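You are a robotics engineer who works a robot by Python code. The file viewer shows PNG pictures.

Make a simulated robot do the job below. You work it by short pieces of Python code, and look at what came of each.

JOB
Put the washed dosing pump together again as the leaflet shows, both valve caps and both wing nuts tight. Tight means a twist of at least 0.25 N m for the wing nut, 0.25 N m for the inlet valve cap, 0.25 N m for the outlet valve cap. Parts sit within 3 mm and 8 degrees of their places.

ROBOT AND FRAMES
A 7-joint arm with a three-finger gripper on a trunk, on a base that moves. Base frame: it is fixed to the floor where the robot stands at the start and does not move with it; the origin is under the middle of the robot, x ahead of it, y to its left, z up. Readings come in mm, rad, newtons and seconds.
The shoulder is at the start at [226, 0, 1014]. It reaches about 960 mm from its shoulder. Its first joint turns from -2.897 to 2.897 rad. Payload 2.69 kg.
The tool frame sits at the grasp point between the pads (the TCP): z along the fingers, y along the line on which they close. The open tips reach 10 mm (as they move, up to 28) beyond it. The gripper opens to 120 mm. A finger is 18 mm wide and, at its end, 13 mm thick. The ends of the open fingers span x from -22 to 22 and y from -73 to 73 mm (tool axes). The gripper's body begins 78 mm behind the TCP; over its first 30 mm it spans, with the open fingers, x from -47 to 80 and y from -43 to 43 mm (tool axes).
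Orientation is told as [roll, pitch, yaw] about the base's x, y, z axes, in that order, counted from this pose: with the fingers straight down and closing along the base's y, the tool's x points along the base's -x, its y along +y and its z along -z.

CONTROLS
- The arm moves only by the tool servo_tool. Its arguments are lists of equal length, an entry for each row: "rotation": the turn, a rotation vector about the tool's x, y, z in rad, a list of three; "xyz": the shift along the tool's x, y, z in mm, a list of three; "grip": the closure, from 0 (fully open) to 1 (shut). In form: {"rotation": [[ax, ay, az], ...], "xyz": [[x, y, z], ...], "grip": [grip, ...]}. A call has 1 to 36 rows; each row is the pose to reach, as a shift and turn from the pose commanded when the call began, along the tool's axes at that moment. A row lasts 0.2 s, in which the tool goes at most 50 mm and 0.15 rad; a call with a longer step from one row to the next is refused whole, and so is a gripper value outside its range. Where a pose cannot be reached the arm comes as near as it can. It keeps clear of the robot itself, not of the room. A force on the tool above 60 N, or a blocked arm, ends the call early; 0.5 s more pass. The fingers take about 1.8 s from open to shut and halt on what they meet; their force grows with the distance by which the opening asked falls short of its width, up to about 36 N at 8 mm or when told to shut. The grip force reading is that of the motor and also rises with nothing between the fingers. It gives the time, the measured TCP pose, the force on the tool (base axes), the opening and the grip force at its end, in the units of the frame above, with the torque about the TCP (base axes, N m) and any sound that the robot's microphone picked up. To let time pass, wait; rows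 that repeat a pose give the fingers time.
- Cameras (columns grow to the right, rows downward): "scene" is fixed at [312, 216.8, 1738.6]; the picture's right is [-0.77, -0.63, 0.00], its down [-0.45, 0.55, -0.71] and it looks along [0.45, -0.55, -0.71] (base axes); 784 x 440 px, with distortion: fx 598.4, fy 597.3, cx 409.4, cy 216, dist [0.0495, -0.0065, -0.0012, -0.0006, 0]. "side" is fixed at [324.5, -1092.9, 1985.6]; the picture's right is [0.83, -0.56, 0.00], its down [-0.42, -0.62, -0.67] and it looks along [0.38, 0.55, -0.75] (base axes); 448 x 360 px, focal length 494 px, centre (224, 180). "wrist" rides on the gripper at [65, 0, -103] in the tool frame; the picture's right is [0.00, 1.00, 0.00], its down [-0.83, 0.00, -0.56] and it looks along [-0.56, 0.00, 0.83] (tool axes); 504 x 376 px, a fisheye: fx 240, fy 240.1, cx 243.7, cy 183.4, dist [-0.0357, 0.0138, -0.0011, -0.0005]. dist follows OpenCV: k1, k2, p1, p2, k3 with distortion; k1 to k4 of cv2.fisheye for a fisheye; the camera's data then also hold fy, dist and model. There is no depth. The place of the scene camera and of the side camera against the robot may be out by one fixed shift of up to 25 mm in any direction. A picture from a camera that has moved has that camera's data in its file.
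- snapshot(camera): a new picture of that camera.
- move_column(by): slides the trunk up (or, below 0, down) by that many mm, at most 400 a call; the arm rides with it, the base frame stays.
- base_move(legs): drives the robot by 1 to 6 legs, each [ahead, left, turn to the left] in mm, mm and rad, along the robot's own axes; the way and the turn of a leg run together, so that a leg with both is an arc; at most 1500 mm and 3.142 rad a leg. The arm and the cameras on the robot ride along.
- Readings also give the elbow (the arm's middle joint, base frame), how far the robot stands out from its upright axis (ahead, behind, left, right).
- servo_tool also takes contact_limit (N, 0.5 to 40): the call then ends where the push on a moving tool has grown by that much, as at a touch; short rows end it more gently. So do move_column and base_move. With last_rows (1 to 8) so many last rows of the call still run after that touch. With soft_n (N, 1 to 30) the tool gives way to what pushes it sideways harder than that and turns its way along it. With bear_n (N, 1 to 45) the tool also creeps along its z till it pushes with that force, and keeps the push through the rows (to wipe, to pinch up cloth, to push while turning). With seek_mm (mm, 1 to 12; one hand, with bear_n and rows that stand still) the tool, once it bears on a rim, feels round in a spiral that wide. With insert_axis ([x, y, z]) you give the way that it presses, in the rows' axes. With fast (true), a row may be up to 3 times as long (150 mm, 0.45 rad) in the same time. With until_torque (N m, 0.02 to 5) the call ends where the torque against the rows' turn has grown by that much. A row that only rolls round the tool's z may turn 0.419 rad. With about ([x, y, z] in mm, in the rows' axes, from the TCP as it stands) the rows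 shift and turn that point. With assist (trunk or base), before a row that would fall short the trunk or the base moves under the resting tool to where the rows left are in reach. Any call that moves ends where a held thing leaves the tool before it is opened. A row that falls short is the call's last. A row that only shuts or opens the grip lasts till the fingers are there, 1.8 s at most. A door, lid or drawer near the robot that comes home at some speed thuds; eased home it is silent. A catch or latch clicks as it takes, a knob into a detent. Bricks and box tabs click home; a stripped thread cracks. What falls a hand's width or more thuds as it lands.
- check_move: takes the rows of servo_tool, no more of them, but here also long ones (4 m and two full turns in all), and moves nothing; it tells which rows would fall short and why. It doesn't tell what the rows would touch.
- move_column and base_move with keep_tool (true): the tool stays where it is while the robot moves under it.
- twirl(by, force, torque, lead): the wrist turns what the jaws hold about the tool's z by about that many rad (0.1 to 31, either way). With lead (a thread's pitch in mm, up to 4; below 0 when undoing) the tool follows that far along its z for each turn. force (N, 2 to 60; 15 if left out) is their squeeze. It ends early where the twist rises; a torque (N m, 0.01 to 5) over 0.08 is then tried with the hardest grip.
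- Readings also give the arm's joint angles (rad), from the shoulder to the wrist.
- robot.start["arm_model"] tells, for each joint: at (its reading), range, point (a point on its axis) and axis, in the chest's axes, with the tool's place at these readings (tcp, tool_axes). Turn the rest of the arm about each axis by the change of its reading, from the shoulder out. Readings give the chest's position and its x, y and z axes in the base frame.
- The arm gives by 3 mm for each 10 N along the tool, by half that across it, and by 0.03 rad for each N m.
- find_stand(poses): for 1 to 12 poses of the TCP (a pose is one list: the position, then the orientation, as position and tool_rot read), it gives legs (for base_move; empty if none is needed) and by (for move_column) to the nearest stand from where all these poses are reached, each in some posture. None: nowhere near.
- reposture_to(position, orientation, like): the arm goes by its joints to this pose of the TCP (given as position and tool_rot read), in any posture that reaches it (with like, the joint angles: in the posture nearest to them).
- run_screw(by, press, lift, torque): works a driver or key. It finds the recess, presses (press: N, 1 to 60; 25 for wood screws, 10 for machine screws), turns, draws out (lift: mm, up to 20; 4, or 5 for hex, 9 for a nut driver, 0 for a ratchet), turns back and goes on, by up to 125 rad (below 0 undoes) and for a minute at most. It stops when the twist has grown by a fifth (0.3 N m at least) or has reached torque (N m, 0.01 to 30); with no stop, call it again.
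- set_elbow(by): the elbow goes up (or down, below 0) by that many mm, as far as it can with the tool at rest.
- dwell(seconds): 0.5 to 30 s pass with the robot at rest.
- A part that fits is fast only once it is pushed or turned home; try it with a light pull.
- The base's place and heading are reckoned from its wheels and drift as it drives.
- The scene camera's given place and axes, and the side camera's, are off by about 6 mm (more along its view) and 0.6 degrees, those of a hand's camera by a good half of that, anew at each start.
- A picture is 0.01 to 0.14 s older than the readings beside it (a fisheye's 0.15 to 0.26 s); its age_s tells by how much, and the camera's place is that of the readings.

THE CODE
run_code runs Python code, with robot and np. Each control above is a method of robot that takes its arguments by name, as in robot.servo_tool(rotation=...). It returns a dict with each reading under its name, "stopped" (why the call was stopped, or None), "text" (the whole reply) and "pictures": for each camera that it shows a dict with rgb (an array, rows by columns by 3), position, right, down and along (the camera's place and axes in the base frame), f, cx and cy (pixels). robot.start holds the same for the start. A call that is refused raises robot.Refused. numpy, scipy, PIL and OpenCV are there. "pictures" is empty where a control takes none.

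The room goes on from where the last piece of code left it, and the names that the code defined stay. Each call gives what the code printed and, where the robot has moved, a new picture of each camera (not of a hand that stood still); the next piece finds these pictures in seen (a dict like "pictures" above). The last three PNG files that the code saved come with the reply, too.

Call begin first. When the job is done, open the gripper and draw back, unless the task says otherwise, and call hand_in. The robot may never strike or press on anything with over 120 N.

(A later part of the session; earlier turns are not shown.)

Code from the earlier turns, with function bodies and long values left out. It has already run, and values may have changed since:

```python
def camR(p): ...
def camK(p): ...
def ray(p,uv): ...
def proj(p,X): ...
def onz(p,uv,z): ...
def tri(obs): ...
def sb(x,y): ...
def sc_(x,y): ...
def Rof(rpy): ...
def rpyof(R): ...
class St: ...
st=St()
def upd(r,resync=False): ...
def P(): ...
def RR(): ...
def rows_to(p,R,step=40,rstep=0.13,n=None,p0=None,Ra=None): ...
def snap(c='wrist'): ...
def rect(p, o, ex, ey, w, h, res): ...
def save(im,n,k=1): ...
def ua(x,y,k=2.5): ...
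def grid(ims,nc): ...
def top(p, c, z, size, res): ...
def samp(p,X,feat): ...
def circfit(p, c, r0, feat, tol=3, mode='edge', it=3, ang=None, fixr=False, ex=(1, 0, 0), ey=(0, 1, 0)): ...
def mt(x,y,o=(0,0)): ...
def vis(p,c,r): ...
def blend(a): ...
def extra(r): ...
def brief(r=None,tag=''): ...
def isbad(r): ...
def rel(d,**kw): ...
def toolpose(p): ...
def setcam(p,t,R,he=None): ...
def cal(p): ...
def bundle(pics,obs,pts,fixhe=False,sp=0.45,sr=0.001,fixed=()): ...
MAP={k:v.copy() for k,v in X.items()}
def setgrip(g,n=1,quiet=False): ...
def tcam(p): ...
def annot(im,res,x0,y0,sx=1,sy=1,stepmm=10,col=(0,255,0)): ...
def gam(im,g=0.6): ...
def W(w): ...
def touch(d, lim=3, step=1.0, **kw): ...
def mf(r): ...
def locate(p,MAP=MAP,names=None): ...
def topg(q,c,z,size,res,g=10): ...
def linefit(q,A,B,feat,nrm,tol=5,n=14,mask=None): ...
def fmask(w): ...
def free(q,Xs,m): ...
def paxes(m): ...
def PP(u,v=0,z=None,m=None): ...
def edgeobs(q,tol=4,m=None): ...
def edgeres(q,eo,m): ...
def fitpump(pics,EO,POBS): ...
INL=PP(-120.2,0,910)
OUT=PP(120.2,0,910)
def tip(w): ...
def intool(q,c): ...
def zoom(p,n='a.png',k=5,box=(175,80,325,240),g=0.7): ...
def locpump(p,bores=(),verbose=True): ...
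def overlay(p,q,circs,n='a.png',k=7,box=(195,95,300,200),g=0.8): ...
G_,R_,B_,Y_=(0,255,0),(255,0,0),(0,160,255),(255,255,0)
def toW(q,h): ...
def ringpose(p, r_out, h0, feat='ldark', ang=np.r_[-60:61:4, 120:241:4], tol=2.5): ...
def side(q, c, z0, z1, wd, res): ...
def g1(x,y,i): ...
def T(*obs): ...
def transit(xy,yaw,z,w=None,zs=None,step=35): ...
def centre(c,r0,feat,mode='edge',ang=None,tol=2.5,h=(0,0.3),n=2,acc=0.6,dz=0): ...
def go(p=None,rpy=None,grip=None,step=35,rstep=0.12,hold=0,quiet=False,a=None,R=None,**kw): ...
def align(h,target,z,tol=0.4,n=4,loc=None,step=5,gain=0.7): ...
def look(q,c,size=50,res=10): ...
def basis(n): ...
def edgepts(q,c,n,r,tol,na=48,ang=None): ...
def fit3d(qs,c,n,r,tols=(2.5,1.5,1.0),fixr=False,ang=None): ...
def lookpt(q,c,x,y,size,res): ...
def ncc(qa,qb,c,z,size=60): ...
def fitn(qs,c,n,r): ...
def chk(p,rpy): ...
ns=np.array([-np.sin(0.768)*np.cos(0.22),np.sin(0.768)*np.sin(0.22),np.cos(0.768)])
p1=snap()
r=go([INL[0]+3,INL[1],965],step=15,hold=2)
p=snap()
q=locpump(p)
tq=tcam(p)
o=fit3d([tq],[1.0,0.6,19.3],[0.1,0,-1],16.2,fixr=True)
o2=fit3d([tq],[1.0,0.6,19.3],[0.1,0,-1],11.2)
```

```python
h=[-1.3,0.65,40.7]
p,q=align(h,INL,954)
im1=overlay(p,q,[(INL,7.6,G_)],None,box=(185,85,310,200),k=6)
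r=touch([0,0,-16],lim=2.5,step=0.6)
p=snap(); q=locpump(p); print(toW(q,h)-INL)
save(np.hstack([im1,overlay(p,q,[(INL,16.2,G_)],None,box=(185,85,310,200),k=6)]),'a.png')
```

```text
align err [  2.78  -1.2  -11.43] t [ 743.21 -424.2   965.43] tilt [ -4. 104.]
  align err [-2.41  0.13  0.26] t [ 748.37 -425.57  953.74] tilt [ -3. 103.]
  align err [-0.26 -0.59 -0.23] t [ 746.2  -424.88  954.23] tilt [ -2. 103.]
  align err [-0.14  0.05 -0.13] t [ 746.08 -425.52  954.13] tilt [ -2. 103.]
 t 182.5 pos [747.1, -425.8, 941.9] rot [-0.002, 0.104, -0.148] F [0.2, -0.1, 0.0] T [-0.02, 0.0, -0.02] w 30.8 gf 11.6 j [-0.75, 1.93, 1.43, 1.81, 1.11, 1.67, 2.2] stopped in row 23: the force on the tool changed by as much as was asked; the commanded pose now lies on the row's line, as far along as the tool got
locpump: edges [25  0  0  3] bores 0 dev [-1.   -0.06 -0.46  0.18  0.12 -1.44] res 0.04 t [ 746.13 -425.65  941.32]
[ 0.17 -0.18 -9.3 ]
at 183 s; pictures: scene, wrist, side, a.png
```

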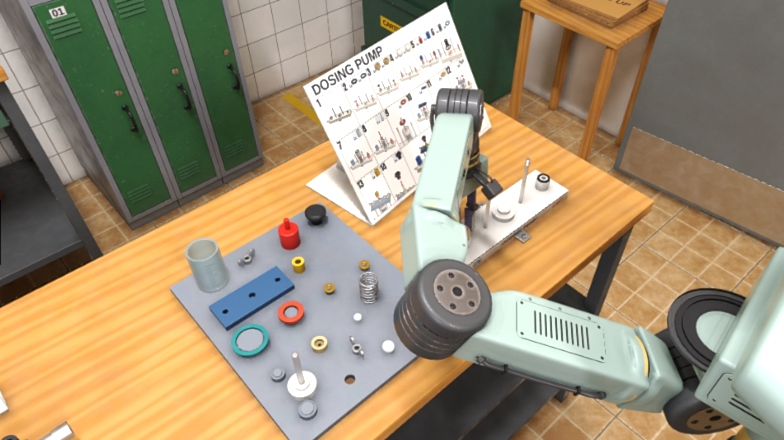

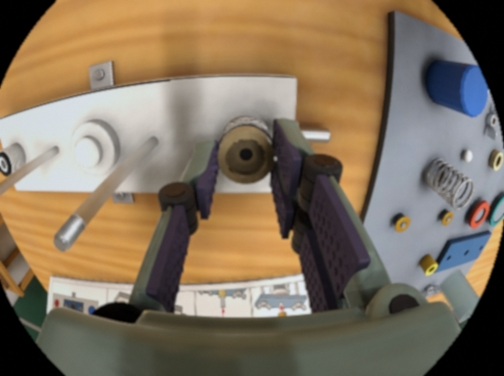

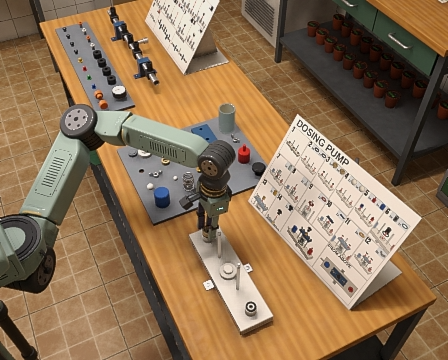

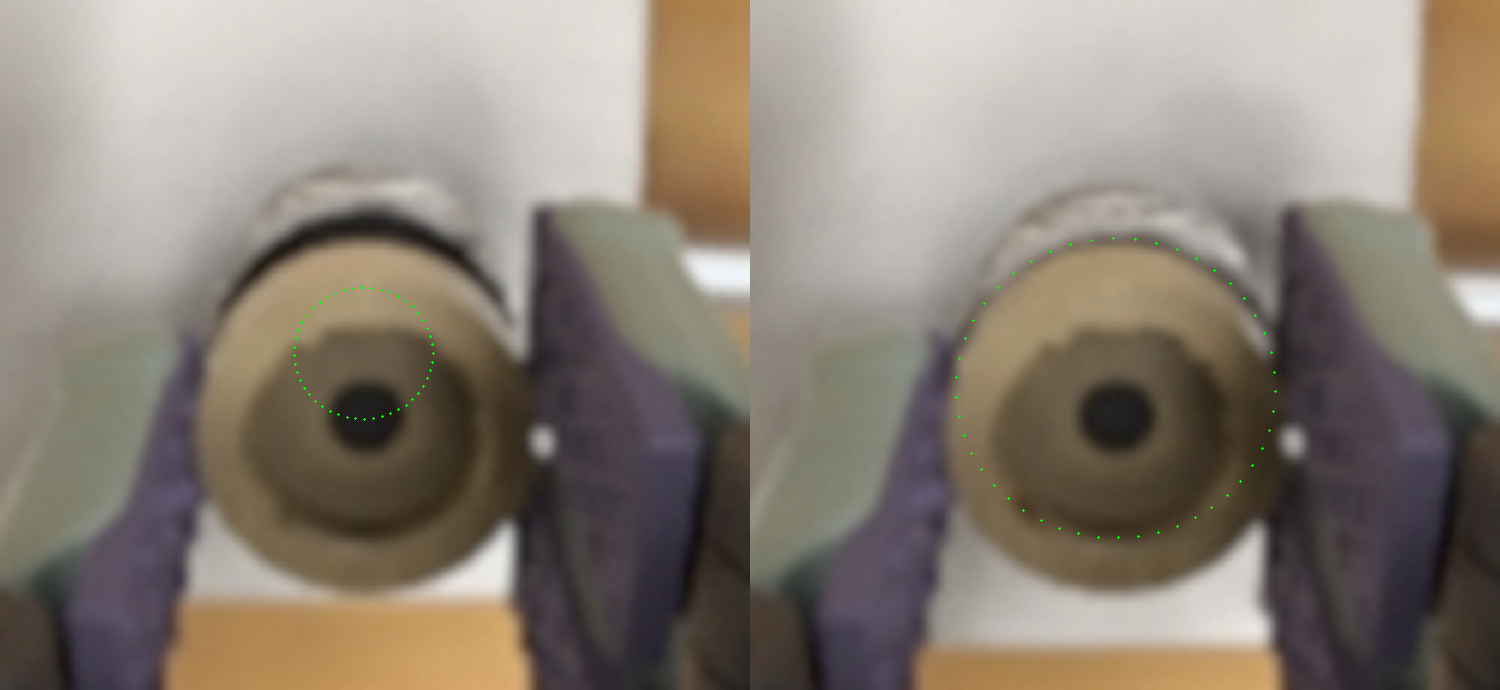

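```python
setgrip(W(42),3,True)
rel([0,0,25],step=6,hold=2)
p=snap(); q=locpump(p)
print(circfit(q,[*INL[:2],915.5],3.5,'dark',tol=1.5))
im1=overlay(p,q,[(INL+[0,0,12],16.2,G_),(INL,16.2,B_)],None,box=(195,70,300,175))
go([INL[0],INL[1],1030],[0,0,-0.146],quiet=True)
c=MAP['seat_s'].copy()
transit(c,0.3,935,w=38,zs=1030)
p=snap(); q=cal(p)
save(np.hstack([im1,overlay(p,q,[(c,13.2,G_)],None,box=(195,70,300,175))]),'a.png')
```

```text
t 185.2 pos [746.3, -424.7, 966.3] rot [0.005, 0.11, -0.147] F [0.2, 0.3, -0.3] T [-0.01, -0.01, -0.01] w 42.0 gf 0.0 j [-0.74, 1.96, 1.4, 1.76, 1.07, 1.72, 2.21] mean force: [0.11, -0.09, -0.25]
locpump: edges [29  0  2  4] bores 0 dev [ 1.05 -0.6   0.32 -0.02 -0.31 -1.2 ] res 0.01 t [ 747.15 -425.16  966.41]
(array([ 743.62, -424.27,  915.5 ]), np.float64(3.6015903144825354), 0.007240752435895947)
 t 190.0 pos [795.8, -104.3, 934.9] rot [-0.001, 0.002, 0.296] F [-0.1, 0.4, 0.4] T [-0.02, -0.02, 0.0] w 38.0 gf 0.0 j [-1.23, 1.79, 1.4, 1.56, 1.35, 1.74, 2.49] mean force: [0.31, -0.12, -0.17]
at 190 s; pictures: scene, wrist, side, a.png
```

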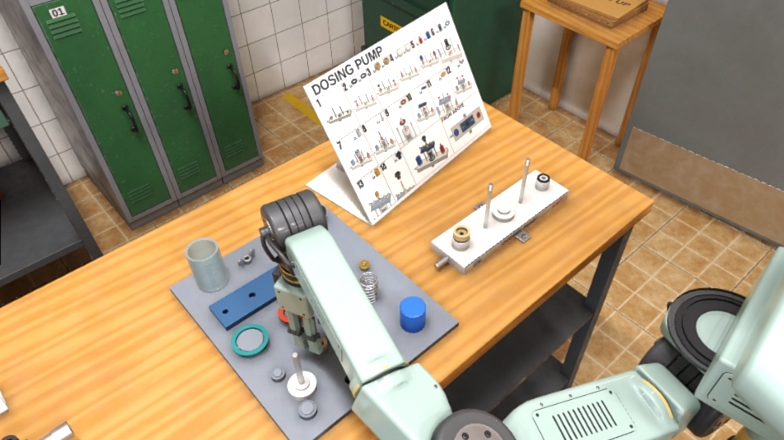

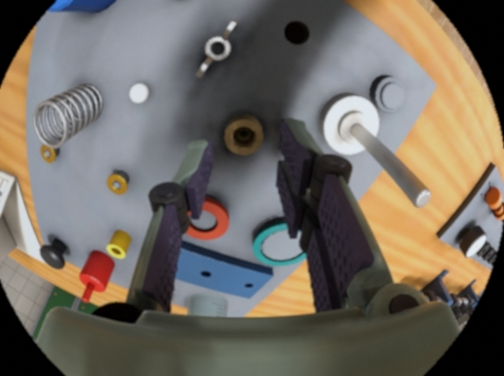

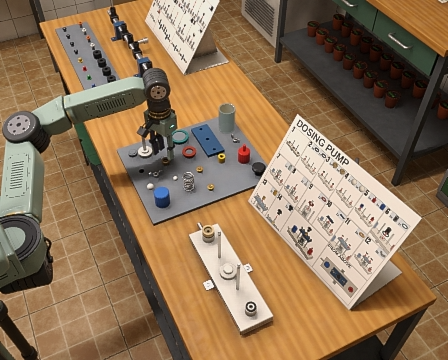

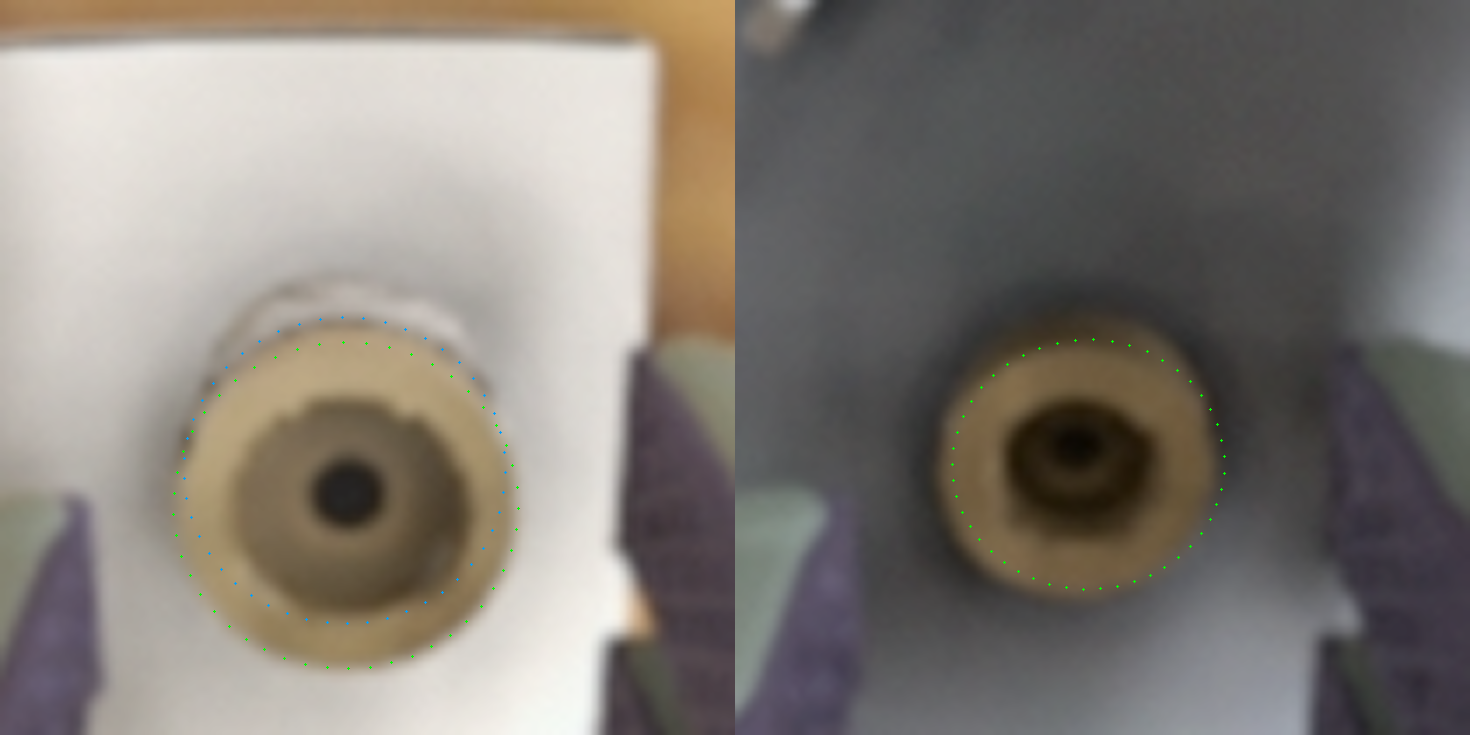

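```python
def farang(yaw,half=105): return np.degrees(yaw)+np.arange(-half,half+1,4.)
c=np.array([795,-103,884.5])
p,q,c=centre(c,13.3,'yel',ang=farang(0.3),n=1)
setgrip(W(34),1,True)
r=touch([0,0,903.5-q['t'][2]],lim=2.5,step=2.5); assert not r['stopped']
p,q,c=centre(c,13.3,'yel',ang=farang(0.3),n=0)
r=setgrip(W(22),4)
p1=snap(); print(circfit(tcam(p1),intool(q,c),13.3,'yel',tol=2,ang=np.r_[110:251:4]))
r=rel([0,0,22],step=3,hold=2)
p=snap(); print(circfit(tcam(p),intool(q,c),13.3,'yel',tol=2,ang=np.r_[110:251:4]))
save(np.hstack([zoom(p1,None),zoom(p,None)]),'a.png',5)
```

```text
part [ 795.72 -103.89  884.5 ] 13.17 0.1 in tool [ 0.3  -0.55 50.59]
  part [ 795.4  -103.98  884.5 ] 13.11 0.1 in tool [-0.14 -0.58 50.84]
 t 194.3 pos [794.8, -102.4, 903.8] rot [-0.005, 0.002, 0.305] F [0.8, 0.0, -0.9] T [0.02, -0.01, 0.0] w 34.2 gf 0.0 j [-1.25, 1.75, 1.43, 1.6, 1.39, 1.7, 2.47]
  part [ 796.07 -103.16  884.5 ] 13.16 0.11 in tool [-0.88 -0.71 19.1 ]
 t 195.5 pos [794.7, -102.7, 903.6] rot [-0.005, 0.002, 0.305] F [0.0, -0.3, 0.3] T [0.02, -0.05, -0.01] w 25.3 gf 9.9 j [-1.25, 1.75, 1.43, 1.6, 1.39, 1.7, 2.47] mean force: [-0.21, -0.29, -0.04]
(array([-1.6 ,  0.45, 19.1 ]), np.float64(13.176211743697884), 0.18244261459885003)
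 t 197.6 pos [794.5, -102.6, 925.0] rot [-0.005, 0.002, 0.305] F [0.4, -0.1, -0.4] T [-0.03, -0.02, 0.0] w 25.3 gf 9.7 j [-1.24, 1.78, 1.4, 1.57, 1.36, 1.73, 2.47] mean force: [-0.2, 0.23, 0.3]
(array([-0.78,  0.64, 19.1 ]), np.float64(13.414427236647345), 0.17791283773784805)
at 198 s; pictures: scene, wrist, side, a.png
```

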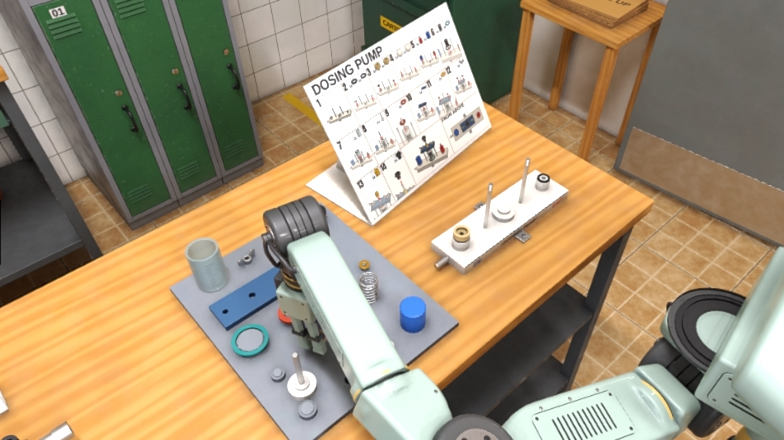

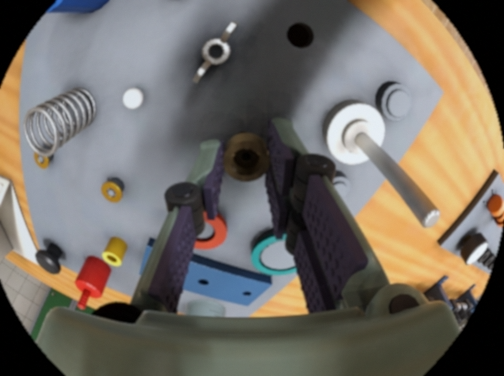

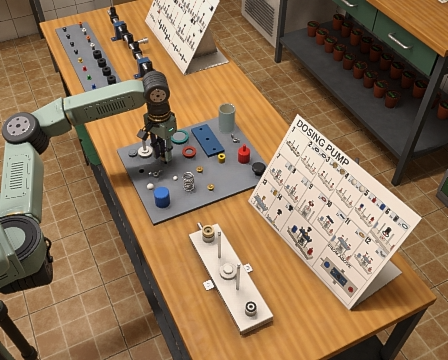

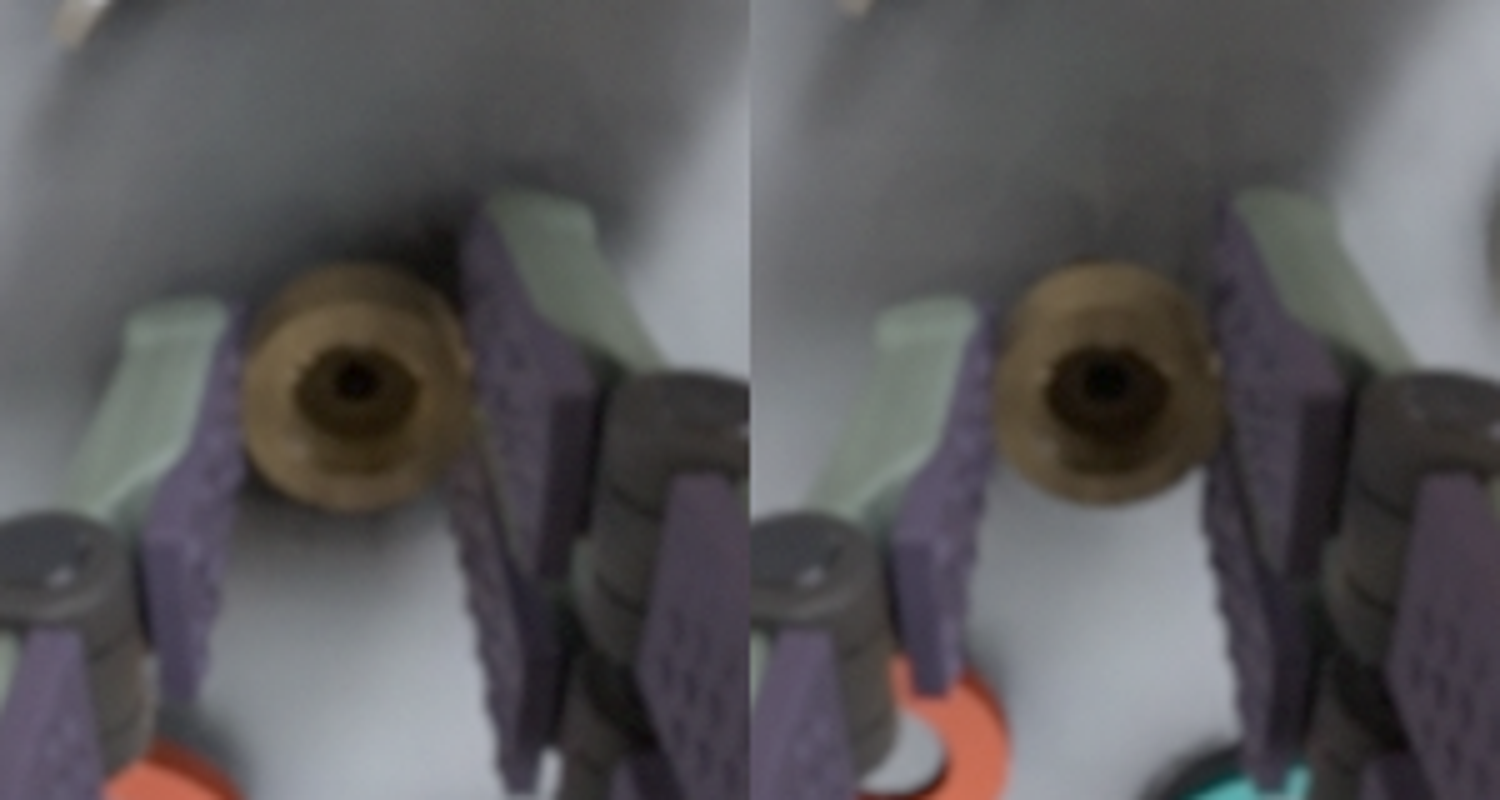

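```python
go([795,-103,1030],quiet=True)
go([770,-400,1060],[0,0,-0.146],quiet=True)
transit(OUT,-0.146,962,zs=1060)
p=snap(); q=locpump(p); tq=tcam(p)
print(circfit(tq,[-1,0.5,19.1],13.2,'yel',tol=2,ang=np.r_[110:251:4],fixr=True),circfit(tq,[-1,0.5,31.1],13.2,'yel',tol=2,ang=np.r_[-65:66:4],fixr=True))
overlay(p,tq,[([-1,0.5,19.1],13.2,G_),([-1,0.5,31.1],13.2,B_)],k=8)
```

```text
t 204.5 pos [707.0, -661.1, 960.0] rot [0.002, -0.003, -0.147] F [-0.1, 0.4, 0.1] T [0.01, 0.01, 0.03] w 25.3 gf 10.1 j [-0.16, 1.93, 1.45, 1.6, 1.21, 1.68, 1.8] mean force: [-0.26, -0.23, 0.06]
locpump: edges [21  0  7  0] bores 0 dev [-0.14 -0.74  0.08 -0.19  0.06  0.69] res 0.04 t [ 707.4  -661.89  960.89]
(array([ 1.75,  0.28, 19.1 ]), 13.2, 0.63351017487705) (array([-1.38,  0.91, 31.1 ]), 13.2, 0.1892666222067465)
at 205 s; pictures: scene, wrist, side, a.png
```

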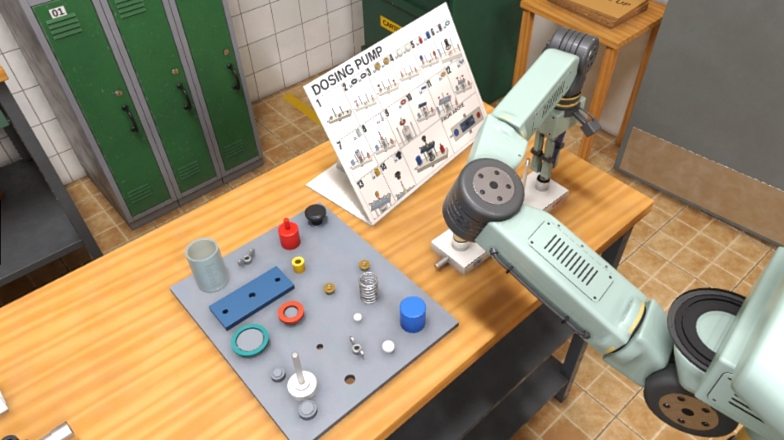

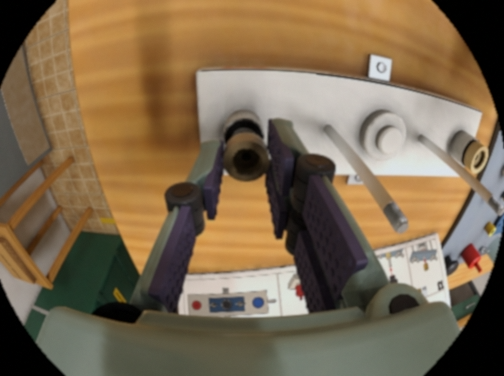

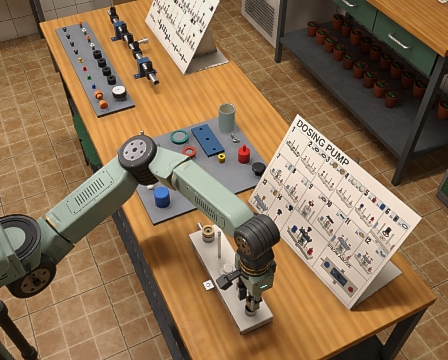

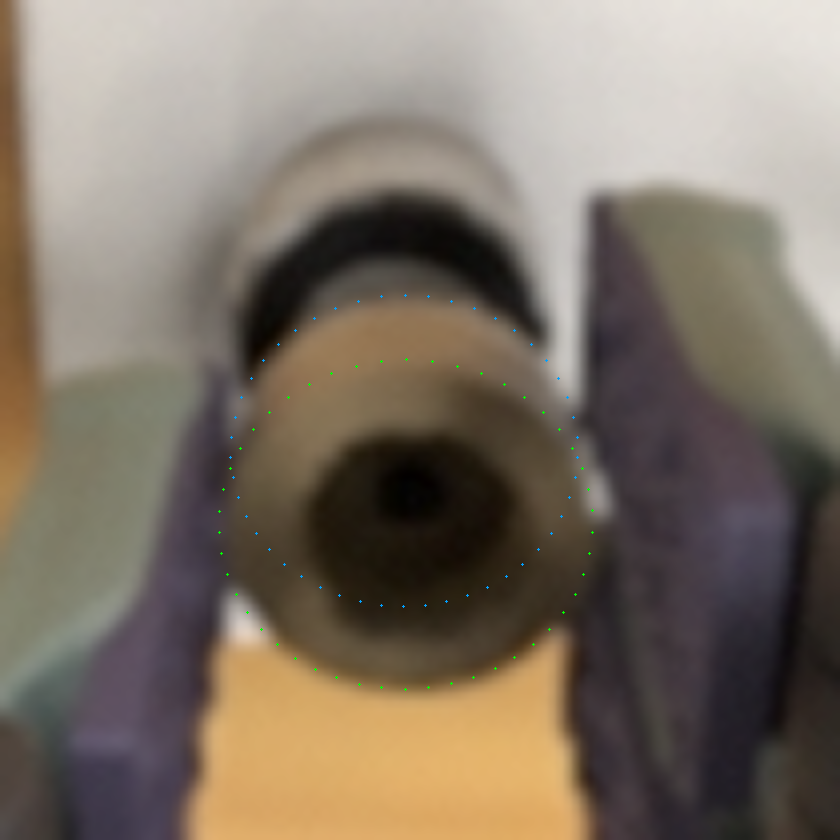

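```python
h=[-1.2,0.85,40.6]
p,q=align(h,OUT,954)
r=touch([0,0,-16],lim=2.5,step=0.6)
p=snap(); q=locpump(p); print(toW(q,h)-OUT)
overlay(p,q,[(OUT,13.2,B_),(OUT+[0,0,12],13.2,G_)],k=8)
```

```text
align err [-0.48 -1.26 -7.18] t [ 707.26 -661.8   961.18] tilt [ 2. -3.]
  align err [ 0.25 -0.17 -0.9 ] t [ 706.57 -662.89  954.9 ] tilt [ 2. -2.]
 t 211.3 pos [708.8, -663.0, 941.9] rot [0.002, -0.003, -0.147] F [0.0, -0.1, 0.3] T [-0.04, 0.05, 0.01] w 25.3 gf 10.2 j [-0.16, 1.9, 1.47, 1.63, 1.24, 1.65, 1.8] stopped in row 27: the force on the tool changed by as much as was asked; the commanded pose now lies on the row's line, as far along as the tool got
locpump: edges [26  0  6  1] bores 0 dev [-0.76 -0.2   0.14  0.23  0.08  0.59] res 0.08 t [ 707.42 -662.93  940.98]
[ 0.62  0.14 -9.61]
at 211 s; pictures: scene, wrist, side, a.png
```

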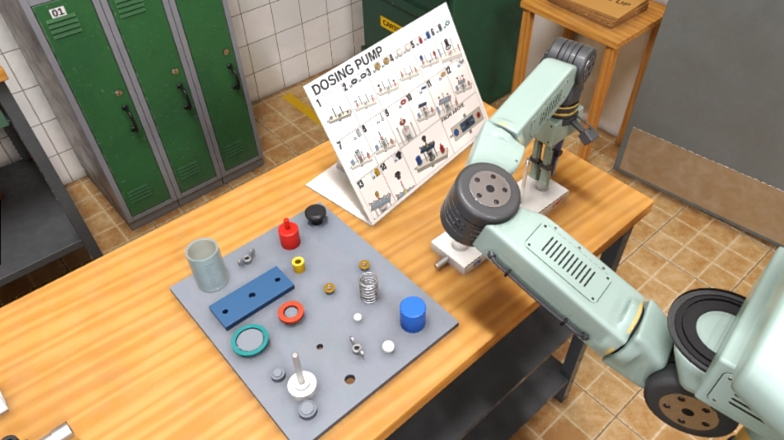

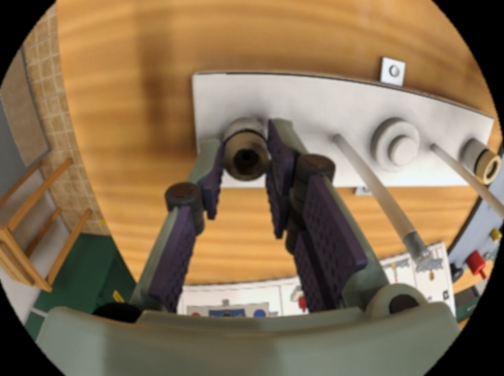

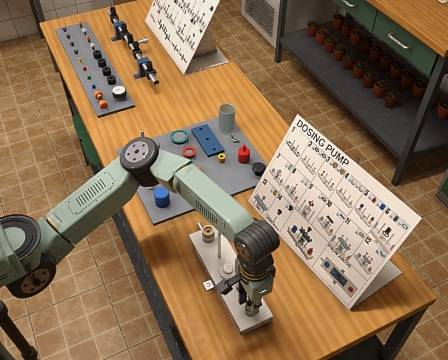

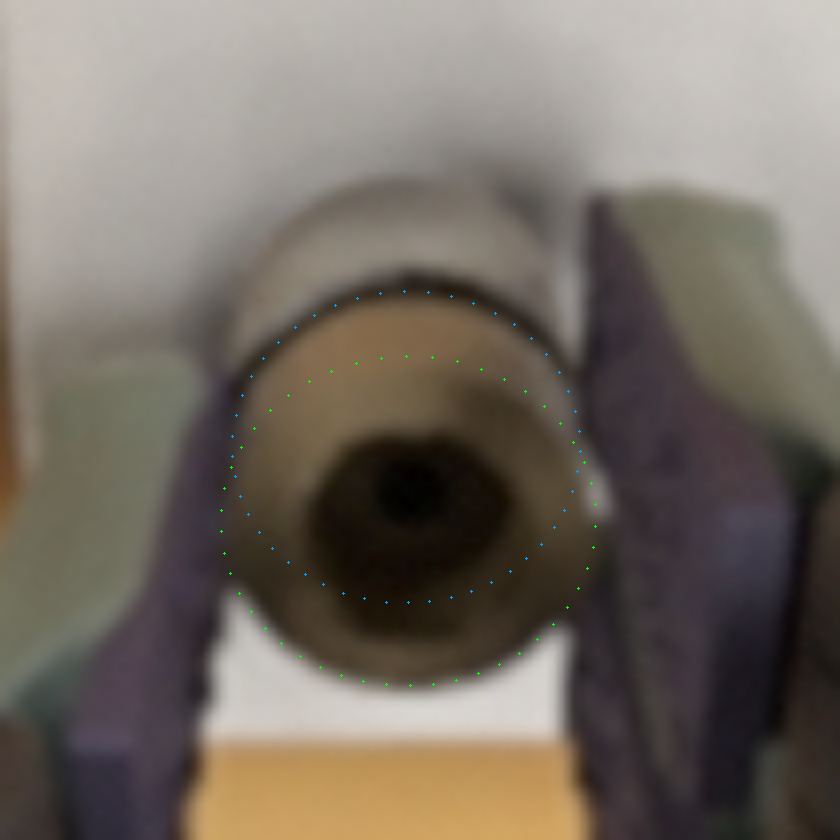

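```python
setgrip(W(36),3,True)
rel([0,0,25],step=6,hold=2)
p=snap(); q=locpump(p)
im1=overlay(p,q,[(OUT+[0,0,12],13.2,G_),(OUT,13.2,B_)],None,box=(195,70,300,175))
go([OUT[0],OUT[1],1050],quiet=True)
go([740,-380,1050],[0,0,-0.05],quiet=True)
c=np.array([703.5,-170.4,882.6])
transit(c,-0.05,930,w=30,zs=1020)
def ballfit(q,c,r,feat='lum',tol=2.5,ang=None):
    d=np.array(c)-q['position']; ex,ey,_=basis(d)
    cc,rr,e=circfit(q,c,r,feat,tol=tol,ex=ex,ey=ey,ang=ang)
    return onz(q,proj(q,cc),c[2]),rr,e
p=snap(); q=cal(p); cb,rb,e=ballfit(q,c,10); print(cb,rb,e,intool(q,cb))
save(np.hstack([im1,overlay(p,q,[(cb,10,G_)],None,box=(195,70,300,175))]),'a.png')
```

```text
t 213.8 pos [708.8, -662.4, 965.6] rot [0.002, -0.003, -0.147] F [0.4, -0.2, 0.3] T [-0.04, -0.03, 0.0] w 36.4 gf 0.0 j [-0.16, 1.93, 1.44, 1.59, 1.21, 1.69, 1.81] mean force: [-0.02, -0.15, -0.28]
locpump: edges [28  0  8  0] bores 0 dev [-0.73 -0.81 -0.16  0.04  0.16 -0.79] res 0.08 t [ 708.44 -663.08  964.95]
 t 220.6 pos [703.5, -169.8, 929.7] rot [-0.002, -0.002, -0.047] F [0.1, 0.7, 0.4] T [0.0, -0.01, -0.01] w 30.7 gf 0.0 j [-1.4, 1.78, 1.31, 1.98, 1.28, 1.73, 2.56] mean force: [0.05, -0.51, -0.76]
[ 704.84 -170.59  882.6 ] 10.018804810201184 0.09958393795191078 [-0.33 -0.79 47.01]
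at 221 s; pictures: scene, wrist, side, a.png
```

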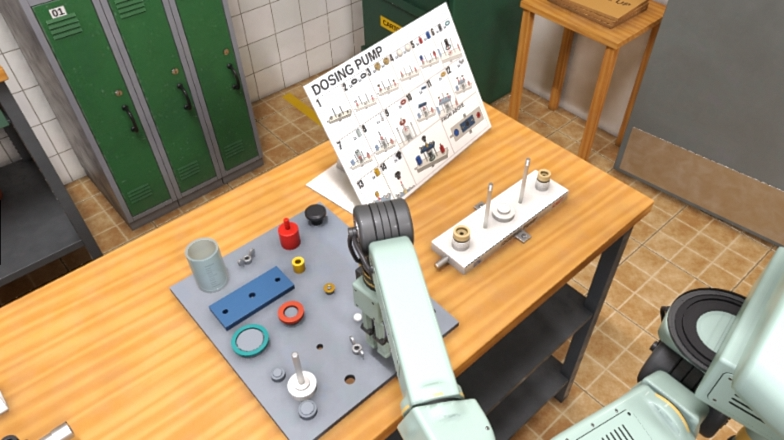

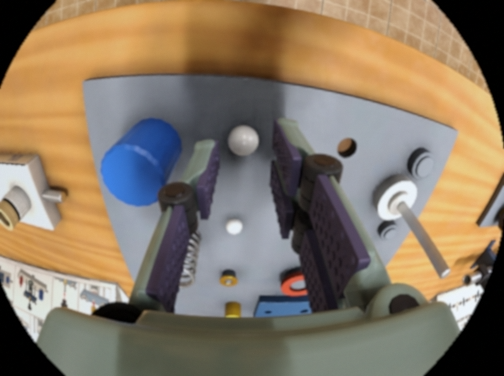

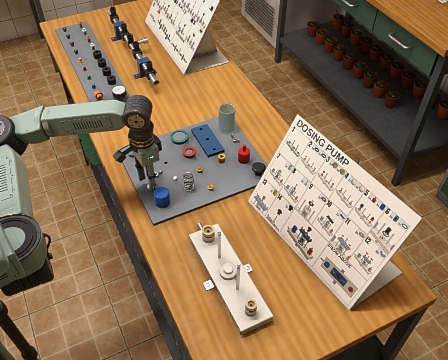

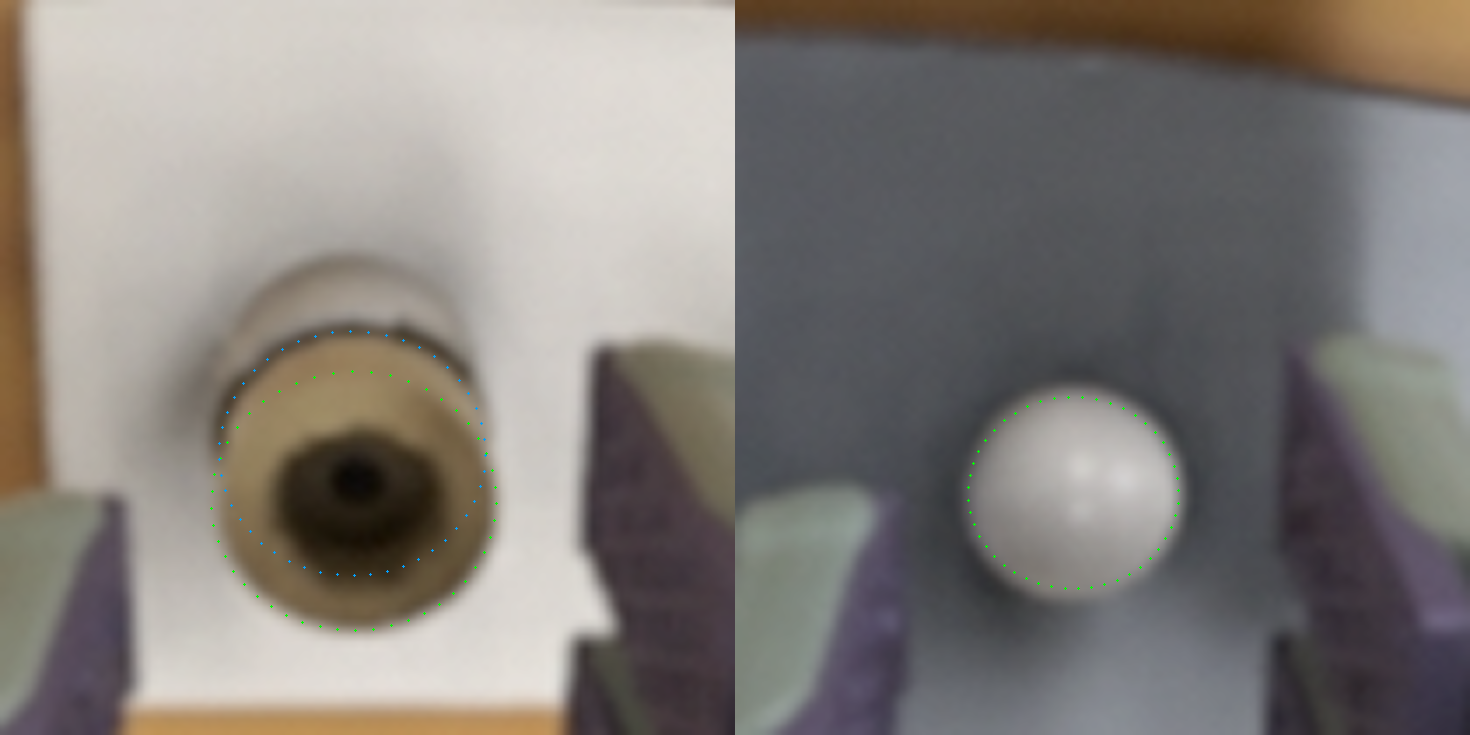

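```python
def close_slow(w0,w1,n=6,hold=3):
    g=list(np.linspace(W(w0),W(w1),n+1)[1:])+[W(w1)]*hold; st.grip=W(w1)
    r=upd(robot.servo_tool(rotation=[[0,0,0]]*len(g),xyz=[[0,0,0]]*len(g),grip=[float(x) for x in g])); brief(r); return r
def tomove(q,c,h):
    return np.array(c)-toW(q,h)
hb=[0,0.7,23.7]
d=tomove(q,cb,hb); r=touch(d+[0,0,4],lim=2.5,step=3); assert not r['stopped']
p=snap(); q=cal(p); cb,rb,e=ballfit(q,cb,10); print(cb,rb,e,intool(q,cb))
d=tomove(q,cb,hb); d[:2]*=0.7; r=touch(d,lim=2.5,step=1.5); assert not r['stopped']
p=snap(); q=cal(p); cb,rb,e=ballfit(q,cb,10); print(cb,rb,e,intool(q,cb))
r=setgrip(W(15.5),4)
p1=snap()
r=rel([0,0,15],step=3,hold=2)
p=snap(); print(ballfit(tcam(p),hb,10))
save(np.hstack([zoom(p1,None),zoom(p,None)]),'a.png',5)
```

```text
t 222.4 pos [703.2, -172.1, 912.1] rot [-0.002, -0.001, -0.047] F [0.1, 0.3, 0.5] T [0.0, 0.0, -0.01] w 30.7 gf 0.1 j [-1.4, 1.75, 1.34, 2.0, 1.31, 1.7, 2.55]
[ 704.36 -170.87  882.6 ] 10.070663958352517 0.09287639150795712 [-0.58  1.62 29.59]
 t 223.6 pos [705.6, -170.8, 906.4] rot [-0.002, -0.001, -0.047] F [0.3, 0.3, 0.0] T [-0.02, -0.01, 0.02] w 30.7 gf 0.1 j [-1.4, 1.74, 1.35, 2.0, 1.32, 1.7, 2.55]
[ 705.11 -170.64  882.6 ] 10.044219677767062 0.0969494477908599 [-0.43  0.47 22.94]
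 t 225.0 pos [705.6, -170.8, 906.3] rot [-0.002, -0.001, -0.047] F [0.1, -0.6, 0.5] T [0.01, 0.01, -0.01] w 19.2 gf 10.9 j [-1.4, 1.74, 1.35, 2.0, 1.32, 1.7, 2.55] mean force: [-0.39, -0.11, 0.25]
 t 226.5 pos [704.8, -172.6, 920.4] rot [-0.002, -0.001, -0.047] F [-0.1, 0.0, 0.0] T [0.01, 0.02, 0.0] w 19.2 gf 10.7 j [-1.4, 1.76, 1.32, 1.99, 1.29, 1.71, 2.56] mean force: [-0.07, -0.66, -0.14]
(array([-0.77,  1.  , 23.7 ]), np.float64(9.914658223180647), 0.35678413597289627)
at 227 s; pictures: scene, wrist, side, a.png
```

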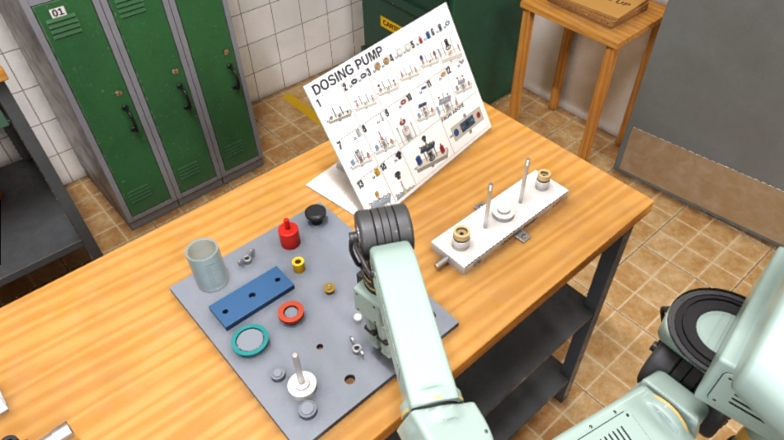

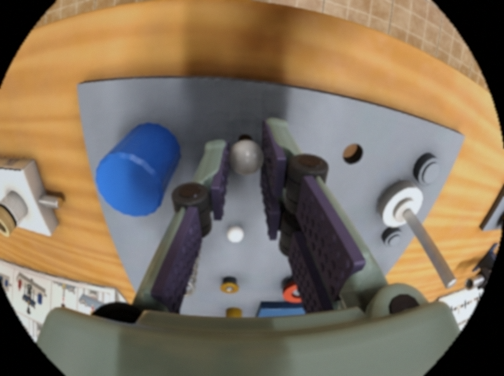

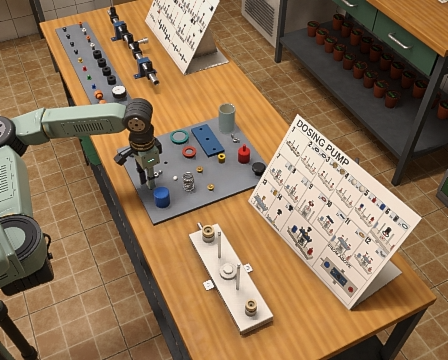

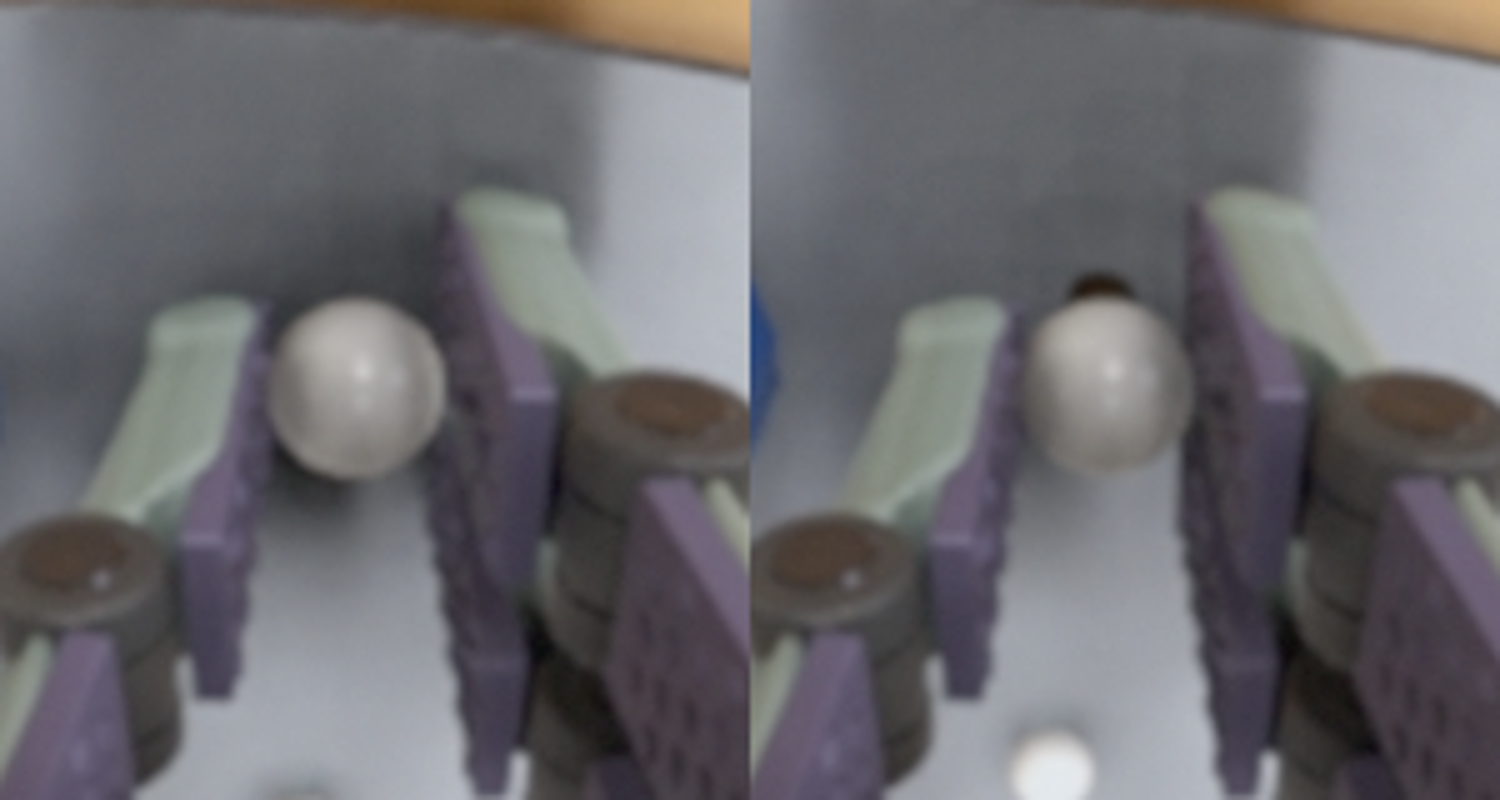

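```python
transit(INL,-0.146,965,zs=1030,step=30)
h=[-0.5,1.0,23.2]
p,q=align(h,INL,955,tol=0.6)
r=touch([0,0,-9],lim=2,step=0.6)
p1=snap(); q1=locpump(p1); print(toW(q1,h)-INL)
assert 947<q1['t'][2]<953
rel([0,0,0.8],hold=1,quiet=True)
setgrip(W(27),4,True)
rel([0,0,20],step=5,hold=2)
p=snap(); q=locpump(p)
print(ballfit(q,[*INL[:2],925],10))
save(np.hstack([overlay(p1,q1,[(INL+[0,0,12],16.2,G_)],None),overlay(p,q,[(INL+[0,0,12],16.2,G_)],None,box=(195,80,300,185))]),'a.png')
```

```text
t 231.5 pos [742.2, -425.3, 962.3] rot [0.0, 0.003, -0.146] F [-0.3, -0.5, -0.4] T [-0.04, 0.0, 0.02] w 19.2 gf 10.5 j [-0.79, 1.93, 1.35, 1.87, 1.16, 1.67, 2.15] mean force: [-0.11, 0.14, -0.39]
  align err [-0.02 -0.27 -7.88] t [ 742.62 -425.14  962.88] tilt [1. 3.]
  align err [-1.13 -0.8   0.1 ] t [ 743.7  -424.59  954.9 ] tilt [-0.  2.]
  align err [-0.19 -0.17  0.63] t [ 742.77 -425.23  954.37] tilt [0. 2.]
 t 235.9 pos [742.6, -425.8, 950.1] rot [0.0, 0.001, -0.146] F [-0.2, -0.1, 0.4] T [0.0, -0.02, -0.01] w 19.2 gf 10.4 j [-0.8, 1.91, 1.37, 1.89, 1.18, 1.65, 2.14] stopped in row 12: the force on the tool changed by as much as was asked; the commanded pose now lies on the row's line, as far along as the tool got
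locpump: edges [25  0  0  4] bores 0 dev [-0.46  0.05 -0.29  0.14  0.09 -0.73] res 0.06 t [ 742.25 -425.27  949.94]
[-0.3   0.15 16.74]
 t 238.9 pos [742.5, -425.9, 971.0] rot [0.0, 0.001, -0.146] F [0.0, -0.4, 0.0] T [0.0, 0.02, -0.01] w 27.0 gf 0.1 j [-0.79, 1.94, 1.33, 1.86, 1.15, 1.68, 2.15] mean force: [-0.25, -0.1, 0.01]
locpump: edges [27  0  2  5] bores 0 dev [ 0.01  0.18 -0.82  0.73 -0.11 -1.61] res 0.08 t [ 742.71 -425.13  970.19]
(array([ 742.2 , -423.71,  925.  ]), np.float64(10.101508576482093), 0.09860970874831221)
at 239 s; pictures: scene, wrist, side, a.png
```

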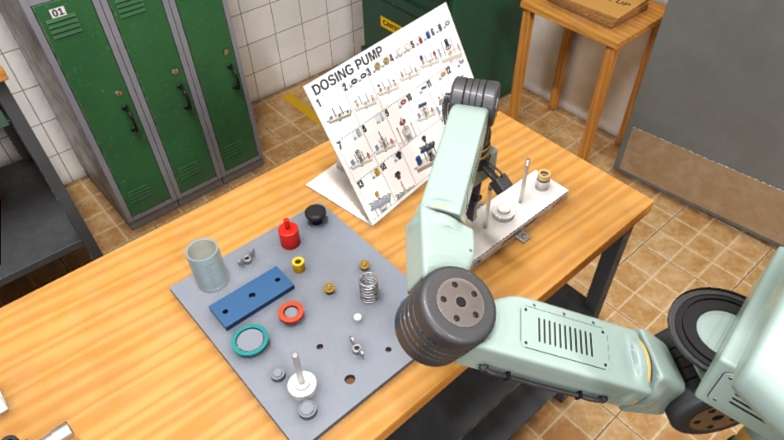

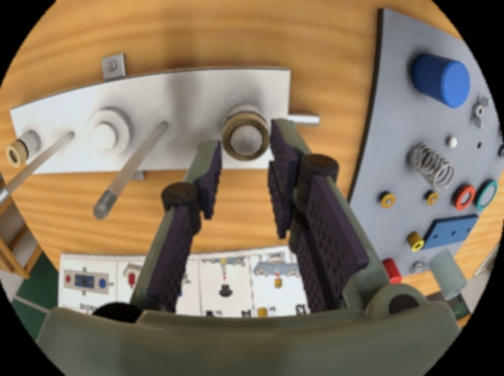

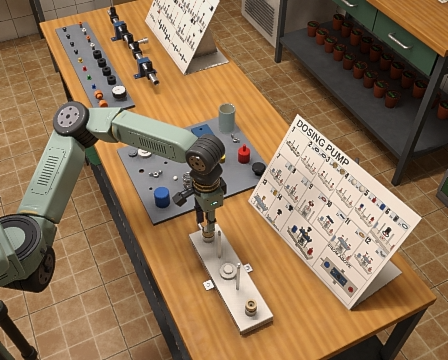

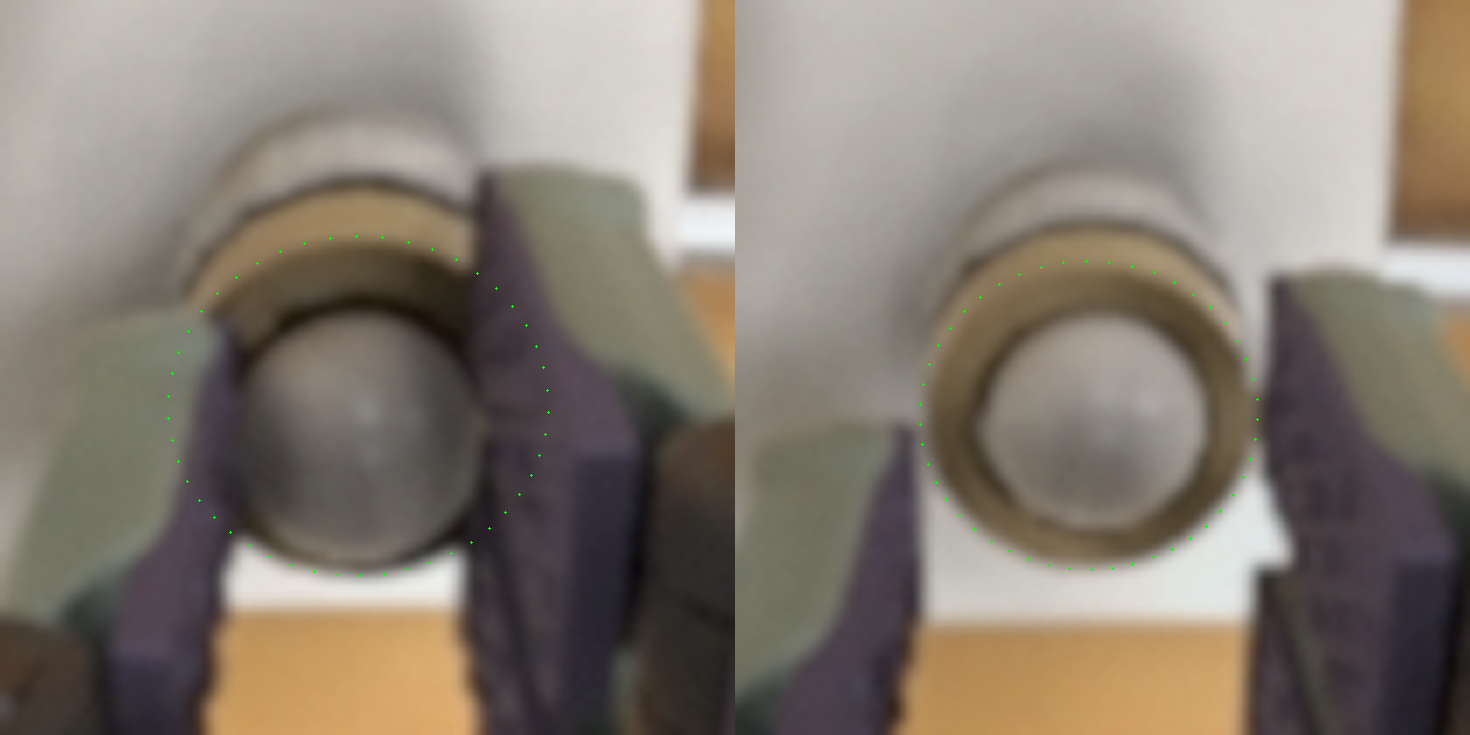

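```python
c=np.array([783.3,-182,879.5])
transit(c,-0.22,955,w=23,zs=1020)
go([c[0],c[1],925],step=10,hold=1,quiet=True,contact_limit=3)
p=snap(); q=cal(p); cb,rb,e=ballfit(q,c,6.7); print(cb,rb,e,intool(q,cb))
hb=[0,1.0,24.3]
d=tomove(q,cb,hb); r=touch(d+[0,0,5],lim=2.5,step=3); assert not r['stopped']
p=snap(); q=cal(p); cb,rb,e=ballfit(q,cb,6.7); print(cb,rb,e,intool(q,cb))
d=tomove(q,cb,hb); d[:2]*=0.7; r=touch(d,lim=2.5,step=1.5); assert not r['stopped']
p=snap(); q=cal(p); cb,rb,e=ballfit(q,cb,6.7); print(cb,rb,e,intool(q,cb))
zoom(p)
```

```text
t 243.1 pos [784.6, -182.4, 957.5] rot [-0.003, 0.001, -0.22] F [-0.5, -0.2, 0.2] T [-0.02, -0.04, -0.02] w 23.1 gf 0.1 j [-1.17, 1.79, 1.31, 1.69, 1.32, 1.8, 2.79] mean force: [0.09, -0.04, -0.42]
[ 783.48 -182.7   879.5 ] 6.96318301619827 0.005993996134698865 [-0.09 -0.32 43.8 ]
 t 246.2 pos [783.3, -184.0, 908.8] rot [-0.003, 0.001, -0.22] F [-0.1, -1.3, 0.0] T [0.02, -0.03, -0.01] w 23.1 gf 0.0 j [-1.18, 1.73, 1.37, 1.74, 1.38, 1.74, 2.77]
[ 783.87 -181.87  879.5 ] 6.881225896972198 0.09854743301729973 [ 0.51  1.38 29.85]
 t 247.4 pos [783.3, -182.2, 904.2] rot [-0.003, 0.001, -0.22] F [-0.6, -0.2, -0.2] T [0.0, -0.03, 0.02] w 23.1 gf 0.0 j [-1.19, 1.72, 1.38, 1.75, 1.39, 1.73, 2.77]
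[ 783.81 -181.16  879.5 ] 6.934511316911062 0.09791724621179032 [-0.03  1.45 24.32]
at 247 s; pictures: scene, wrist, side, a.png
```

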